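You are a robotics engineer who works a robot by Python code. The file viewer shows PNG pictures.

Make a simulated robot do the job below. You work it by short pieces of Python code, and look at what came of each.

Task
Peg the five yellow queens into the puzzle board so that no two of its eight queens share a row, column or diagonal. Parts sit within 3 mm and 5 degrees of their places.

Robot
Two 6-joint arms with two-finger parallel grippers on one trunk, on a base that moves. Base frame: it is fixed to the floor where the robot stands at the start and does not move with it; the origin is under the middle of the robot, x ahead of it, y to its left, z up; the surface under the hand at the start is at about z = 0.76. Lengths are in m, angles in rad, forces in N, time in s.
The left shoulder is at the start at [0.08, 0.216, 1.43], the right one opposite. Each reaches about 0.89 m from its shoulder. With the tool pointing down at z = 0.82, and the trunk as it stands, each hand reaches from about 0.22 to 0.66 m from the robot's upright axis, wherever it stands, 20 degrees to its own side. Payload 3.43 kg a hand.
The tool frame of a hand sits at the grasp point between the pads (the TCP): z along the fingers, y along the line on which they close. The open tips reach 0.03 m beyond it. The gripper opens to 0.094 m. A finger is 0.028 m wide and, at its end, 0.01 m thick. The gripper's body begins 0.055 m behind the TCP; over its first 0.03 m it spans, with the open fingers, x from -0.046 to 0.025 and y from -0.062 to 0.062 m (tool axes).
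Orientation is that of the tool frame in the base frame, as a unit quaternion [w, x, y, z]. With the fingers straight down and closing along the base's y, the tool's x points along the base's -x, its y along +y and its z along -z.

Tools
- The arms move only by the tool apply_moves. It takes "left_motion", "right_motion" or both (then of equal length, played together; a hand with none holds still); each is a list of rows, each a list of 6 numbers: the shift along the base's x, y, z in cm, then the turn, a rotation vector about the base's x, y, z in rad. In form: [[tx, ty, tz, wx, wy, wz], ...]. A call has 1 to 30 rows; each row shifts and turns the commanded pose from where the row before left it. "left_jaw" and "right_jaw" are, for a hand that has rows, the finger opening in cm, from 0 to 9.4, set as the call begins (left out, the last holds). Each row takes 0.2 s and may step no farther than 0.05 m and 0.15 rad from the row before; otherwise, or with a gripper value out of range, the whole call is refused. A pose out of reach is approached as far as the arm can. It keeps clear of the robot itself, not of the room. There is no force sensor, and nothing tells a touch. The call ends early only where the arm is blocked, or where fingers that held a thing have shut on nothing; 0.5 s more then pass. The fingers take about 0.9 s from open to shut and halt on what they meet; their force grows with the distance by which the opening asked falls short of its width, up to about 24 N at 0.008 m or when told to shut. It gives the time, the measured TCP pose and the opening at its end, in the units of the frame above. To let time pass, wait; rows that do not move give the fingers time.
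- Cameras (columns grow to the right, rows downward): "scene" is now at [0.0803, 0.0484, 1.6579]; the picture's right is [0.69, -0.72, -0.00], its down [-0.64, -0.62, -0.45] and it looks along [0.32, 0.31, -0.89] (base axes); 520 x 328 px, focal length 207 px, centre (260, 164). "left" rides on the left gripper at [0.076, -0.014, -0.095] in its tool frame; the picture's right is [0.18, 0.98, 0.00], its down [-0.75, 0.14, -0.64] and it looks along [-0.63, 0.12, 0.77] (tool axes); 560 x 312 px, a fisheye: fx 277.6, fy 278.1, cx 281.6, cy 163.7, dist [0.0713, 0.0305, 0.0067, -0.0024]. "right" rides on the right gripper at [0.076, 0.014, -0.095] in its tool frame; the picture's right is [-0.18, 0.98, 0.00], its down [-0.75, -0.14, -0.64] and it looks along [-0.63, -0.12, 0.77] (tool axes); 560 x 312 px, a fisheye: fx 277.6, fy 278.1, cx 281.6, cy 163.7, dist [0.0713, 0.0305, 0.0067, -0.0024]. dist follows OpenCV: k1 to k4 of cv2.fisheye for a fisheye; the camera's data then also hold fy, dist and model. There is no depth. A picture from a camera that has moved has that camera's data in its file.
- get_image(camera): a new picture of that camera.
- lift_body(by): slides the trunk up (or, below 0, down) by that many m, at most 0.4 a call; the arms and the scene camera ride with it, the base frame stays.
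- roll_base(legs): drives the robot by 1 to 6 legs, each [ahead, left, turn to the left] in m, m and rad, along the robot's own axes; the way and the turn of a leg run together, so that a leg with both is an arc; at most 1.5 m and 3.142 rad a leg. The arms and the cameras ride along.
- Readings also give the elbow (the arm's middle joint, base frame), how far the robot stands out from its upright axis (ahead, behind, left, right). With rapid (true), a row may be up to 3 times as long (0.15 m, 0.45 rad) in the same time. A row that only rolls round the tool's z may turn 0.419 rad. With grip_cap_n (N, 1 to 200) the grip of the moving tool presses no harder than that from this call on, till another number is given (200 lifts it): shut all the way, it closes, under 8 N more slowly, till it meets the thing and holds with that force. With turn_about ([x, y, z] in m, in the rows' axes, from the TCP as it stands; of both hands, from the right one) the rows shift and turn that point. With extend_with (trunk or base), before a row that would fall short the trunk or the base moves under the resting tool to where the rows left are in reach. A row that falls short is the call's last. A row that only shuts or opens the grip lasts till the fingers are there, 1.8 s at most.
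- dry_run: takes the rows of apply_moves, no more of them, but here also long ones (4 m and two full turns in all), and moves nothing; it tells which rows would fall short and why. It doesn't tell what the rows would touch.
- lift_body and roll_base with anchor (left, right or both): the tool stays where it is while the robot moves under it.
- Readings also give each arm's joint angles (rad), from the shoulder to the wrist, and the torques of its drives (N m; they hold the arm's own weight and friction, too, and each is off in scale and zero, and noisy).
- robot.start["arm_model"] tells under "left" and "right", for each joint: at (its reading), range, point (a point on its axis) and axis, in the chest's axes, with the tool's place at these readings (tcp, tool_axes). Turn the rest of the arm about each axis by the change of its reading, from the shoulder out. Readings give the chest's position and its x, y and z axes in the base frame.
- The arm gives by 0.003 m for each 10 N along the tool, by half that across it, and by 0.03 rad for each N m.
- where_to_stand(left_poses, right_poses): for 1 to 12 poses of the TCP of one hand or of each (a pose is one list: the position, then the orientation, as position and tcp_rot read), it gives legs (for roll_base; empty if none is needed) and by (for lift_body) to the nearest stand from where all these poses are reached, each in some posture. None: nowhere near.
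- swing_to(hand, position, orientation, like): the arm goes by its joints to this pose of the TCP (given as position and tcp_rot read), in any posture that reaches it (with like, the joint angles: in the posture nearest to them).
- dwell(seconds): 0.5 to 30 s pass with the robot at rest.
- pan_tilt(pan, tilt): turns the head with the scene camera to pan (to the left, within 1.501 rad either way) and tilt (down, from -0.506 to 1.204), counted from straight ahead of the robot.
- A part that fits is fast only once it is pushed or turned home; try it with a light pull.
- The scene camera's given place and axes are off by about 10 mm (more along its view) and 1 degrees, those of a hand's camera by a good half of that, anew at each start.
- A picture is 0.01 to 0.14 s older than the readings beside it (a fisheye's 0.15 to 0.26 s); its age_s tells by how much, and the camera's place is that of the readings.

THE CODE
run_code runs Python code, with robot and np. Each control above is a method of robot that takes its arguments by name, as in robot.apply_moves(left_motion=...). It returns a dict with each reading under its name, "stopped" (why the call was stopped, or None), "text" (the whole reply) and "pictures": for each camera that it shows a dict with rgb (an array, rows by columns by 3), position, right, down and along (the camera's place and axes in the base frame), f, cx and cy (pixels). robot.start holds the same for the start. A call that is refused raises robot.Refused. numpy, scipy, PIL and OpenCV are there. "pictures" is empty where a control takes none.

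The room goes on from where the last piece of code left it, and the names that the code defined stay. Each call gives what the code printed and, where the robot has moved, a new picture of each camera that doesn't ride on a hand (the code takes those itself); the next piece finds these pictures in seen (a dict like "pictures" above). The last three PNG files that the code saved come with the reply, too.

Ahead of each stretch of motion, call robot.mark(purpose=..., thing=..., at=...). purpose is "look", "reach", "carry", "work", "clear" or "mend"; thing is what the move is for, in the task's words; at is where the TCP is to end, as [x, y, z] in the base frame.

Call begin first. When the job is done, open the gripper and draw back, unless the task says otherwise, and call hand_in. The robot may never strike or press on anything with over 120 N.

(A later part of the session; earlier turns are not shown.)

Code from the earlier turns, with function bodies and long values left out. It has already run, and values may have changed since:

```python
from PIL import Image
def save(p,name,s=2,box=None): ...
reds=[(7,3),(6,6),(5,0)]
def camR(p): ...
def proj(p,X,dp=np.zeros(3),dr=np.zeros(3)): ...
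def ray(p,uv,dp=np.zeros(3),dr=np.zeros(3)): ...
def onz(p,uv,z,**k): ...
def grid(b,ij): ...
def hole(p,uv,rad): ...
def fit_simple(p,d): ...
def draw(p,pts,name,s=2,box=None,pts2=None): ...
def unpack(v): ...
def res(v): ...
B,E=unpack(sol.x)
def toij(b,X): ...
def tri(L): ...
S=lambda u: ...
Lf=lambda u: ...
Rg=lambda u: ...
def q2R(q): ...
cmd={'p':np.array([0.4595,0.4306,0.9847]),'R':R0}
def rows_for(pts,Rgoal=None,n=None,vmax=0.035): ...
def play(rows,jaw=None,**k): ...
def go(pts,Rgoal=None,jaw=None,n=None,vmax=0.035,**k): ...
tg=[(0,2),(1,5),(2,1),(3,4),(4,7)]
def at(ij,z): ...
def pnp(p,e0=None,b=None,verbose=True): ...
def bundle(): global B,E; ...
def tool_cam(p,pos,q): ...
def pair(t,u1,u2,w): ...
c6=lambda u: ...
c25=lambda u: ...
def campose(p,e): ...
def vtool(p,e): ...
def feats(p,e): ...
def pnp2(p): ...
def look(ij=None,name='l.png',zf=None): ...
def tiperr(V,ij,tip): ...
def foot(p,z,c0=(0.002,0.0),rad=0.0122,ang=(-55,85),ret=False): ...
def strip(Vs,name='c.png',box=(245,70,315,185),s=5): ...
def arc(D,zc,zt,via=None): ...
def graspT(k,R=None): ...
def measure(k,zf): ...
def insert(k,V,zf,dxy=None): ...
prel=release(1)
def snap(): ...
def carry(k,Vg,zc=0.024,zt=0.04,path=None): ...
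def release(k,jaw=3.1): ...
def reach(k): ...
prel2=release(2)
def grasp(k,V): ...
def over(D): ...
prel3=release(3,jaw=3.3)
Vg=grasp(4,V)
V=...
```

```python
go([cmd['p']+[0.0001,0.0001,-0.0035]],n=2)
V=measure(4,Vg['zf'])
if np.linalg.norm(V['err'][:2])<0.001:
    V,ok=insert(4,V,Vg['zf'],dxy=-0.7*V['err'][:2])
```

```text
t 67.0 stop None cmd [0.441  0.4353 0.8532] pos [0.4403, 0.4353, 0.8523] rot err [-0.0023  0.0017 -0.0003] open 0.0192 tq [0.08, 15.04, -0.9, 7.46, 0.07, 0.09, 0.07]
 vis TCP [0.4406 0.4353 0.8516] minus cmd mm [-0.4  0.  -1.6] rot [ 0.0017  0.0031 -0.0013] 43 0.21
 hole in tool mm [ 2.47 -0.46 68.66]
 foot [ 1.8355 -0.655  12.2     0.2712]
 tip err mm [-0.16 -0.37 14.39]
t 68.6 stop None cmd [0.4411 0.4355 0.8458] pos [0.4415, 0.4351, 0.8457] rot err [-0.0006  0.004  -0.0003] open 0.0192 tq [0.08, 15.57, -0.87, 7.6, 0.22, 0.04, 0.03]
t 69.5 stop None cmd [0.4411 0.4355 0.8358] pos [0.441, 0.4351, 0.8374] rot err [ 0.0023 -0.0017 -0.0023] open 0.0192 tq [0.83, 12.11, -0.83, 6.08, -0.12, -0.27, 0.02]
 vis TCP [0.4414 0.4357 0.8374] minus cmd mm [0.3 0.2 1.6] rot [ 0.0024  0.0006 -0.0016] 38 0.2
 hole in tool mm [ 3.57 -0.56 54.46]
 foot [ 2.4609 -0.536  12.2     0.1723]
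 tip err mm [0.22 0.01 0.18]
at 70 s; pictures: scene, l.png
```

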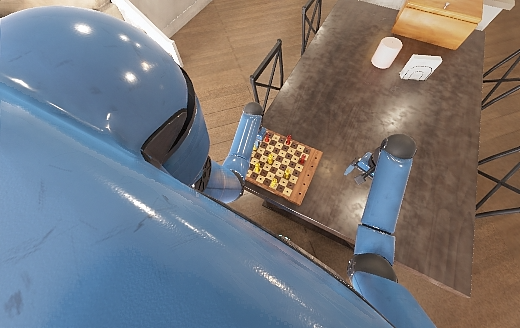

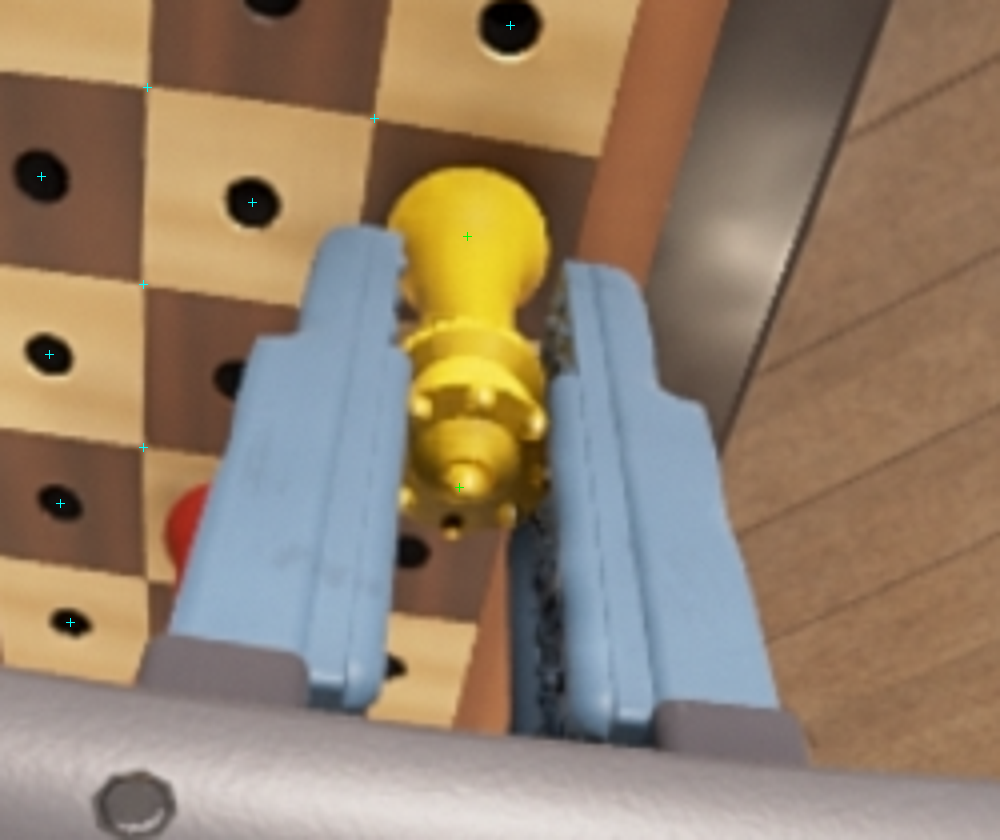

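```python
prel4=release(4,jaw=4.2)
U=np.array([0.425,0.435,0.955])
rows=rows_for([np.r_[cmd['p'][:2],0.895],U],vmax=0.035)
print(robot.dry_run(left_motion=rows)['text'])
robot.mark(purpose='clear',thing='fifth yellow queen',at=U.tolist())
play(rows)
V=look()
Q=reds+tg
pts=[proj(V['p'],at(q,B[2]+h),**V['e'])[0] for q in Q for h in (0.002,0.0585)]
draw(V['p'],pts,'l.png',3.5,(0,0,380,230))
ps=robot.get_image(camera='scene')['pictures']['scene']
draw(ps,[proj(ps,at(q,B[2]+h),**E['scene'])[0] for q in Q for h in (0.002,0.0585)],'s.png',8,(230,110,340,220))
ims=[]
for p in (prel,prel2,prel3,prel4):
    e,o,s=pnp2(p)
    draw(p,[proj(p,at(q,B[2]+h),**e)[0] for q in Q for h in (0.002,0.0585)],'t.png',1.6); ims.append(np.array(Image.open('t.png')))
import os; os.remove('t.png')
Image.fromarray(np.vstack([np.hstack(ims[:2]),np.hstack(ims[2:])])).save('c.png')
```

```text
t 70.8 stop None cmd [0.4411 0.4355 0.838 ] pos [0.4411, 0.4346, 0.8366] rot err [ 0.0003 -0.002  -0.0023] open 0.0423 tq [0.27, 15.31, -0.97, 7.57, 0.09, -0.06, 0.06]
every row is in reach
t 72.4 stop None cmd [0.425 0.435 0.955] pos [0.4254, 0.4356, 0.9533] rot err [ 0.0026 -0.0037  0.0017] open 0.0423 tq [-0.01, 15.16, -0.9, 7.16, 0.04, -0.12, 0.06]
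 vis TCP [0.425  0.4371 0.9536] minus cmd mm [ 0.   2.1 -1.4] rot [ 0.0025  0.0005 -0.0016] 51 0.16
at 73 s; pictures: scene, l.png, s.png, c.png
```

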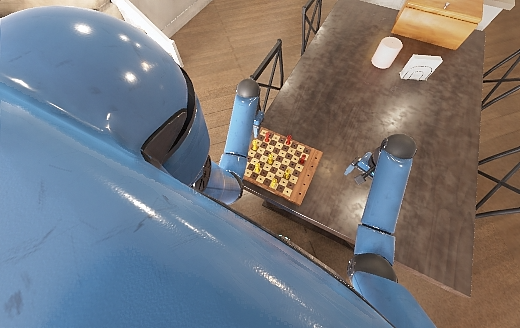

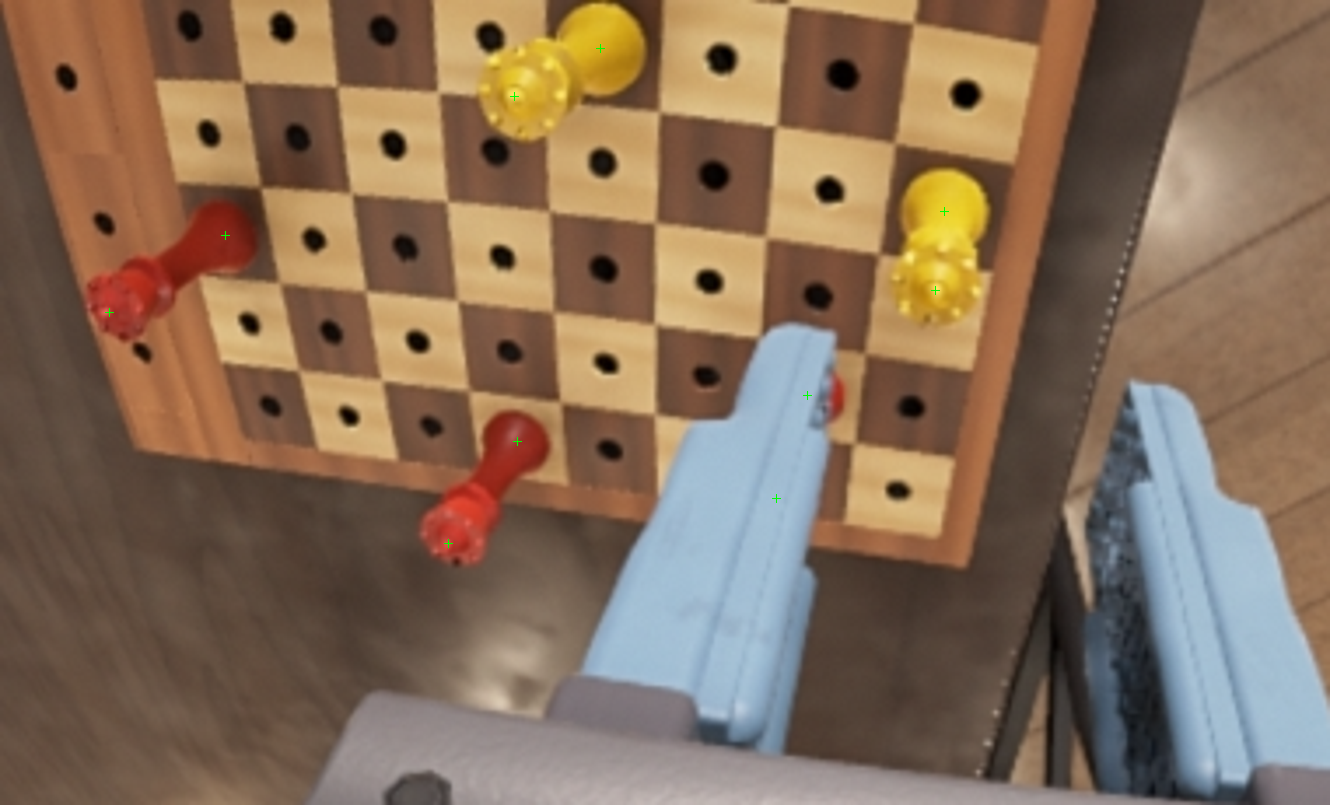

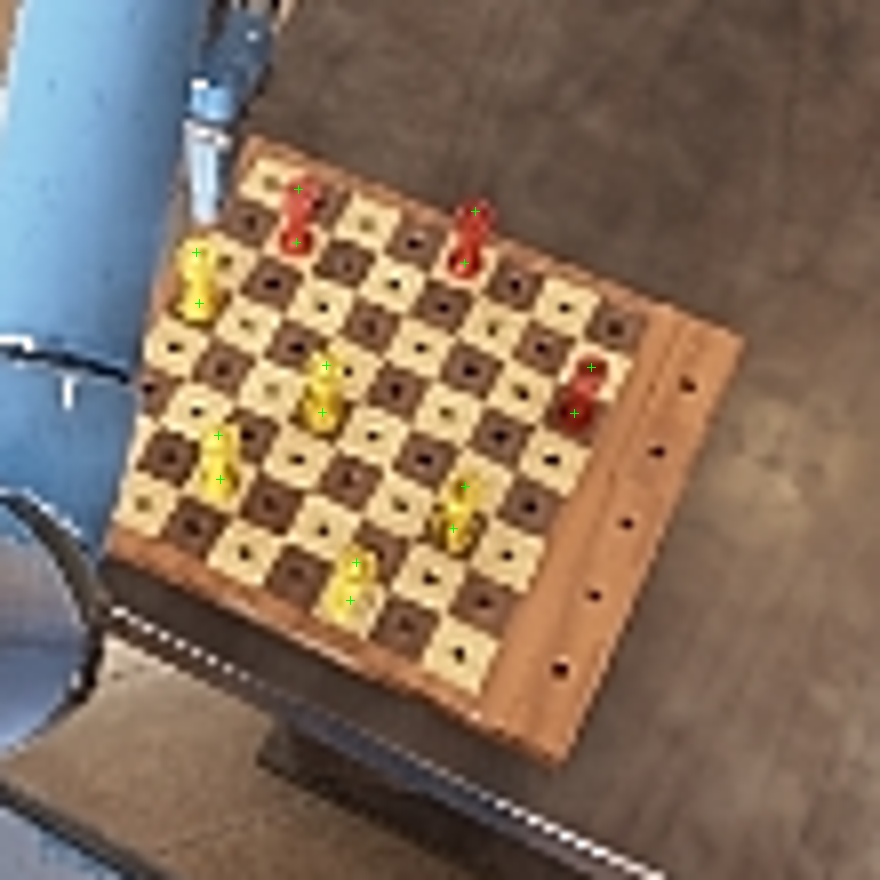

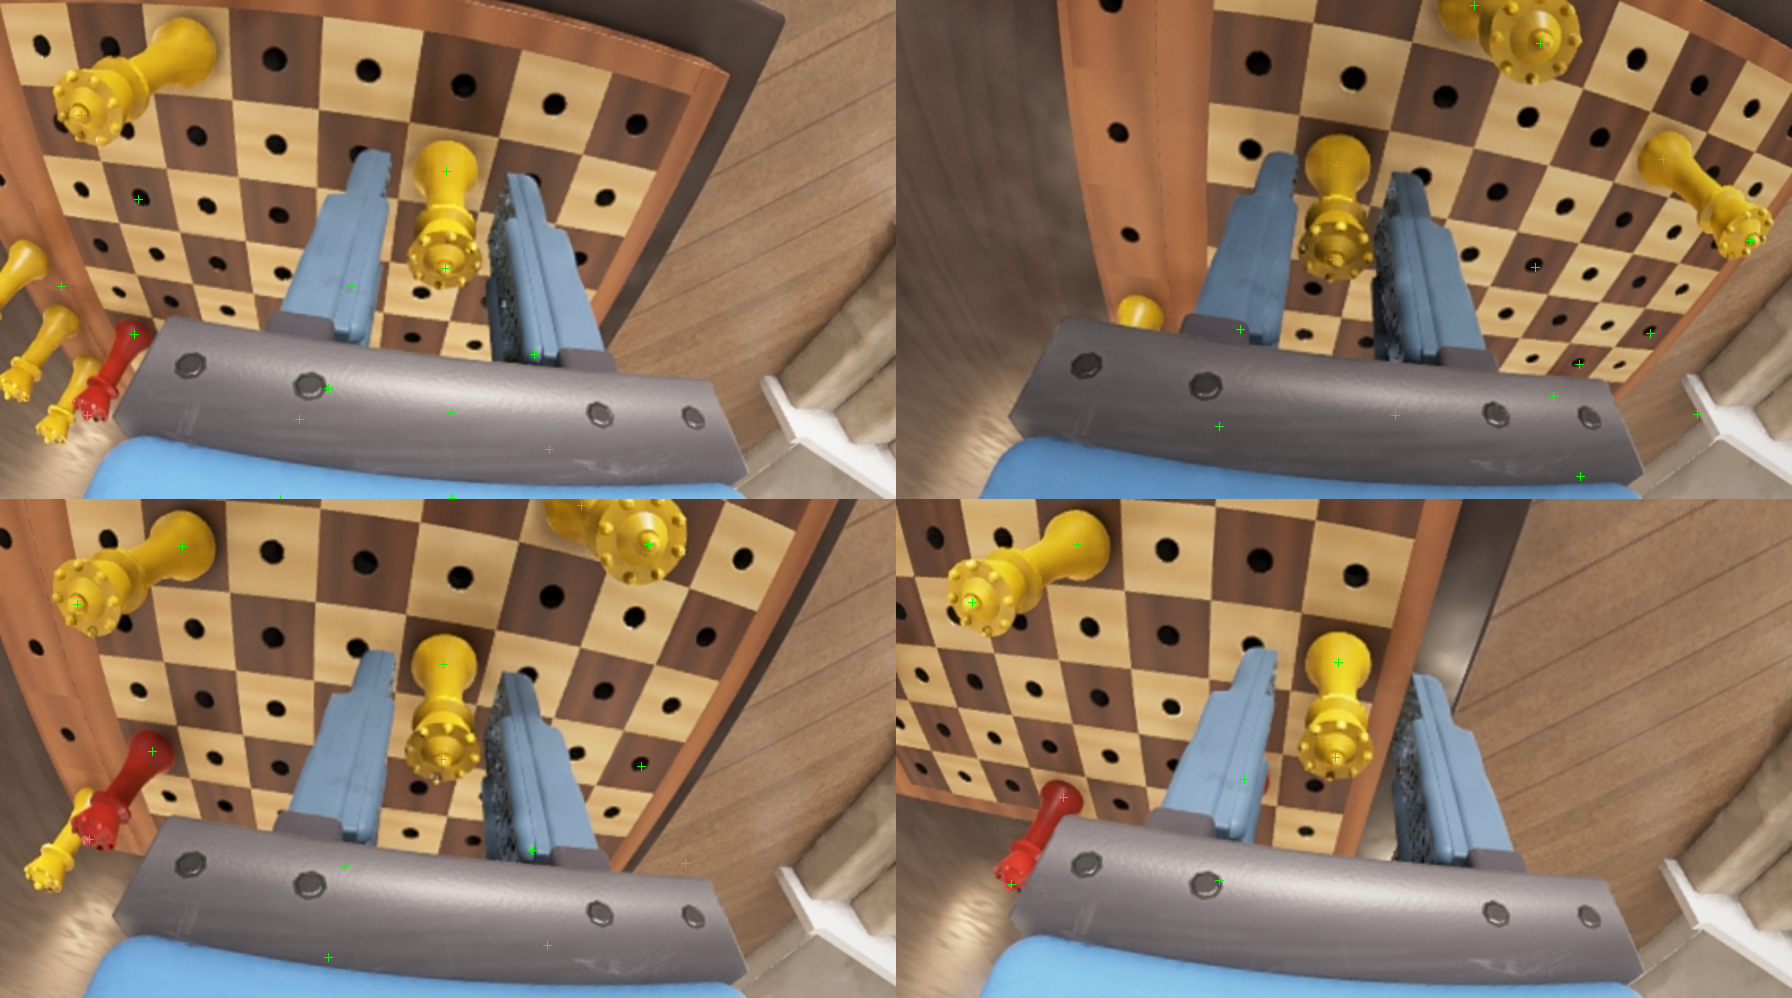

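Request:
hand_in()

```text
Handed in.
```

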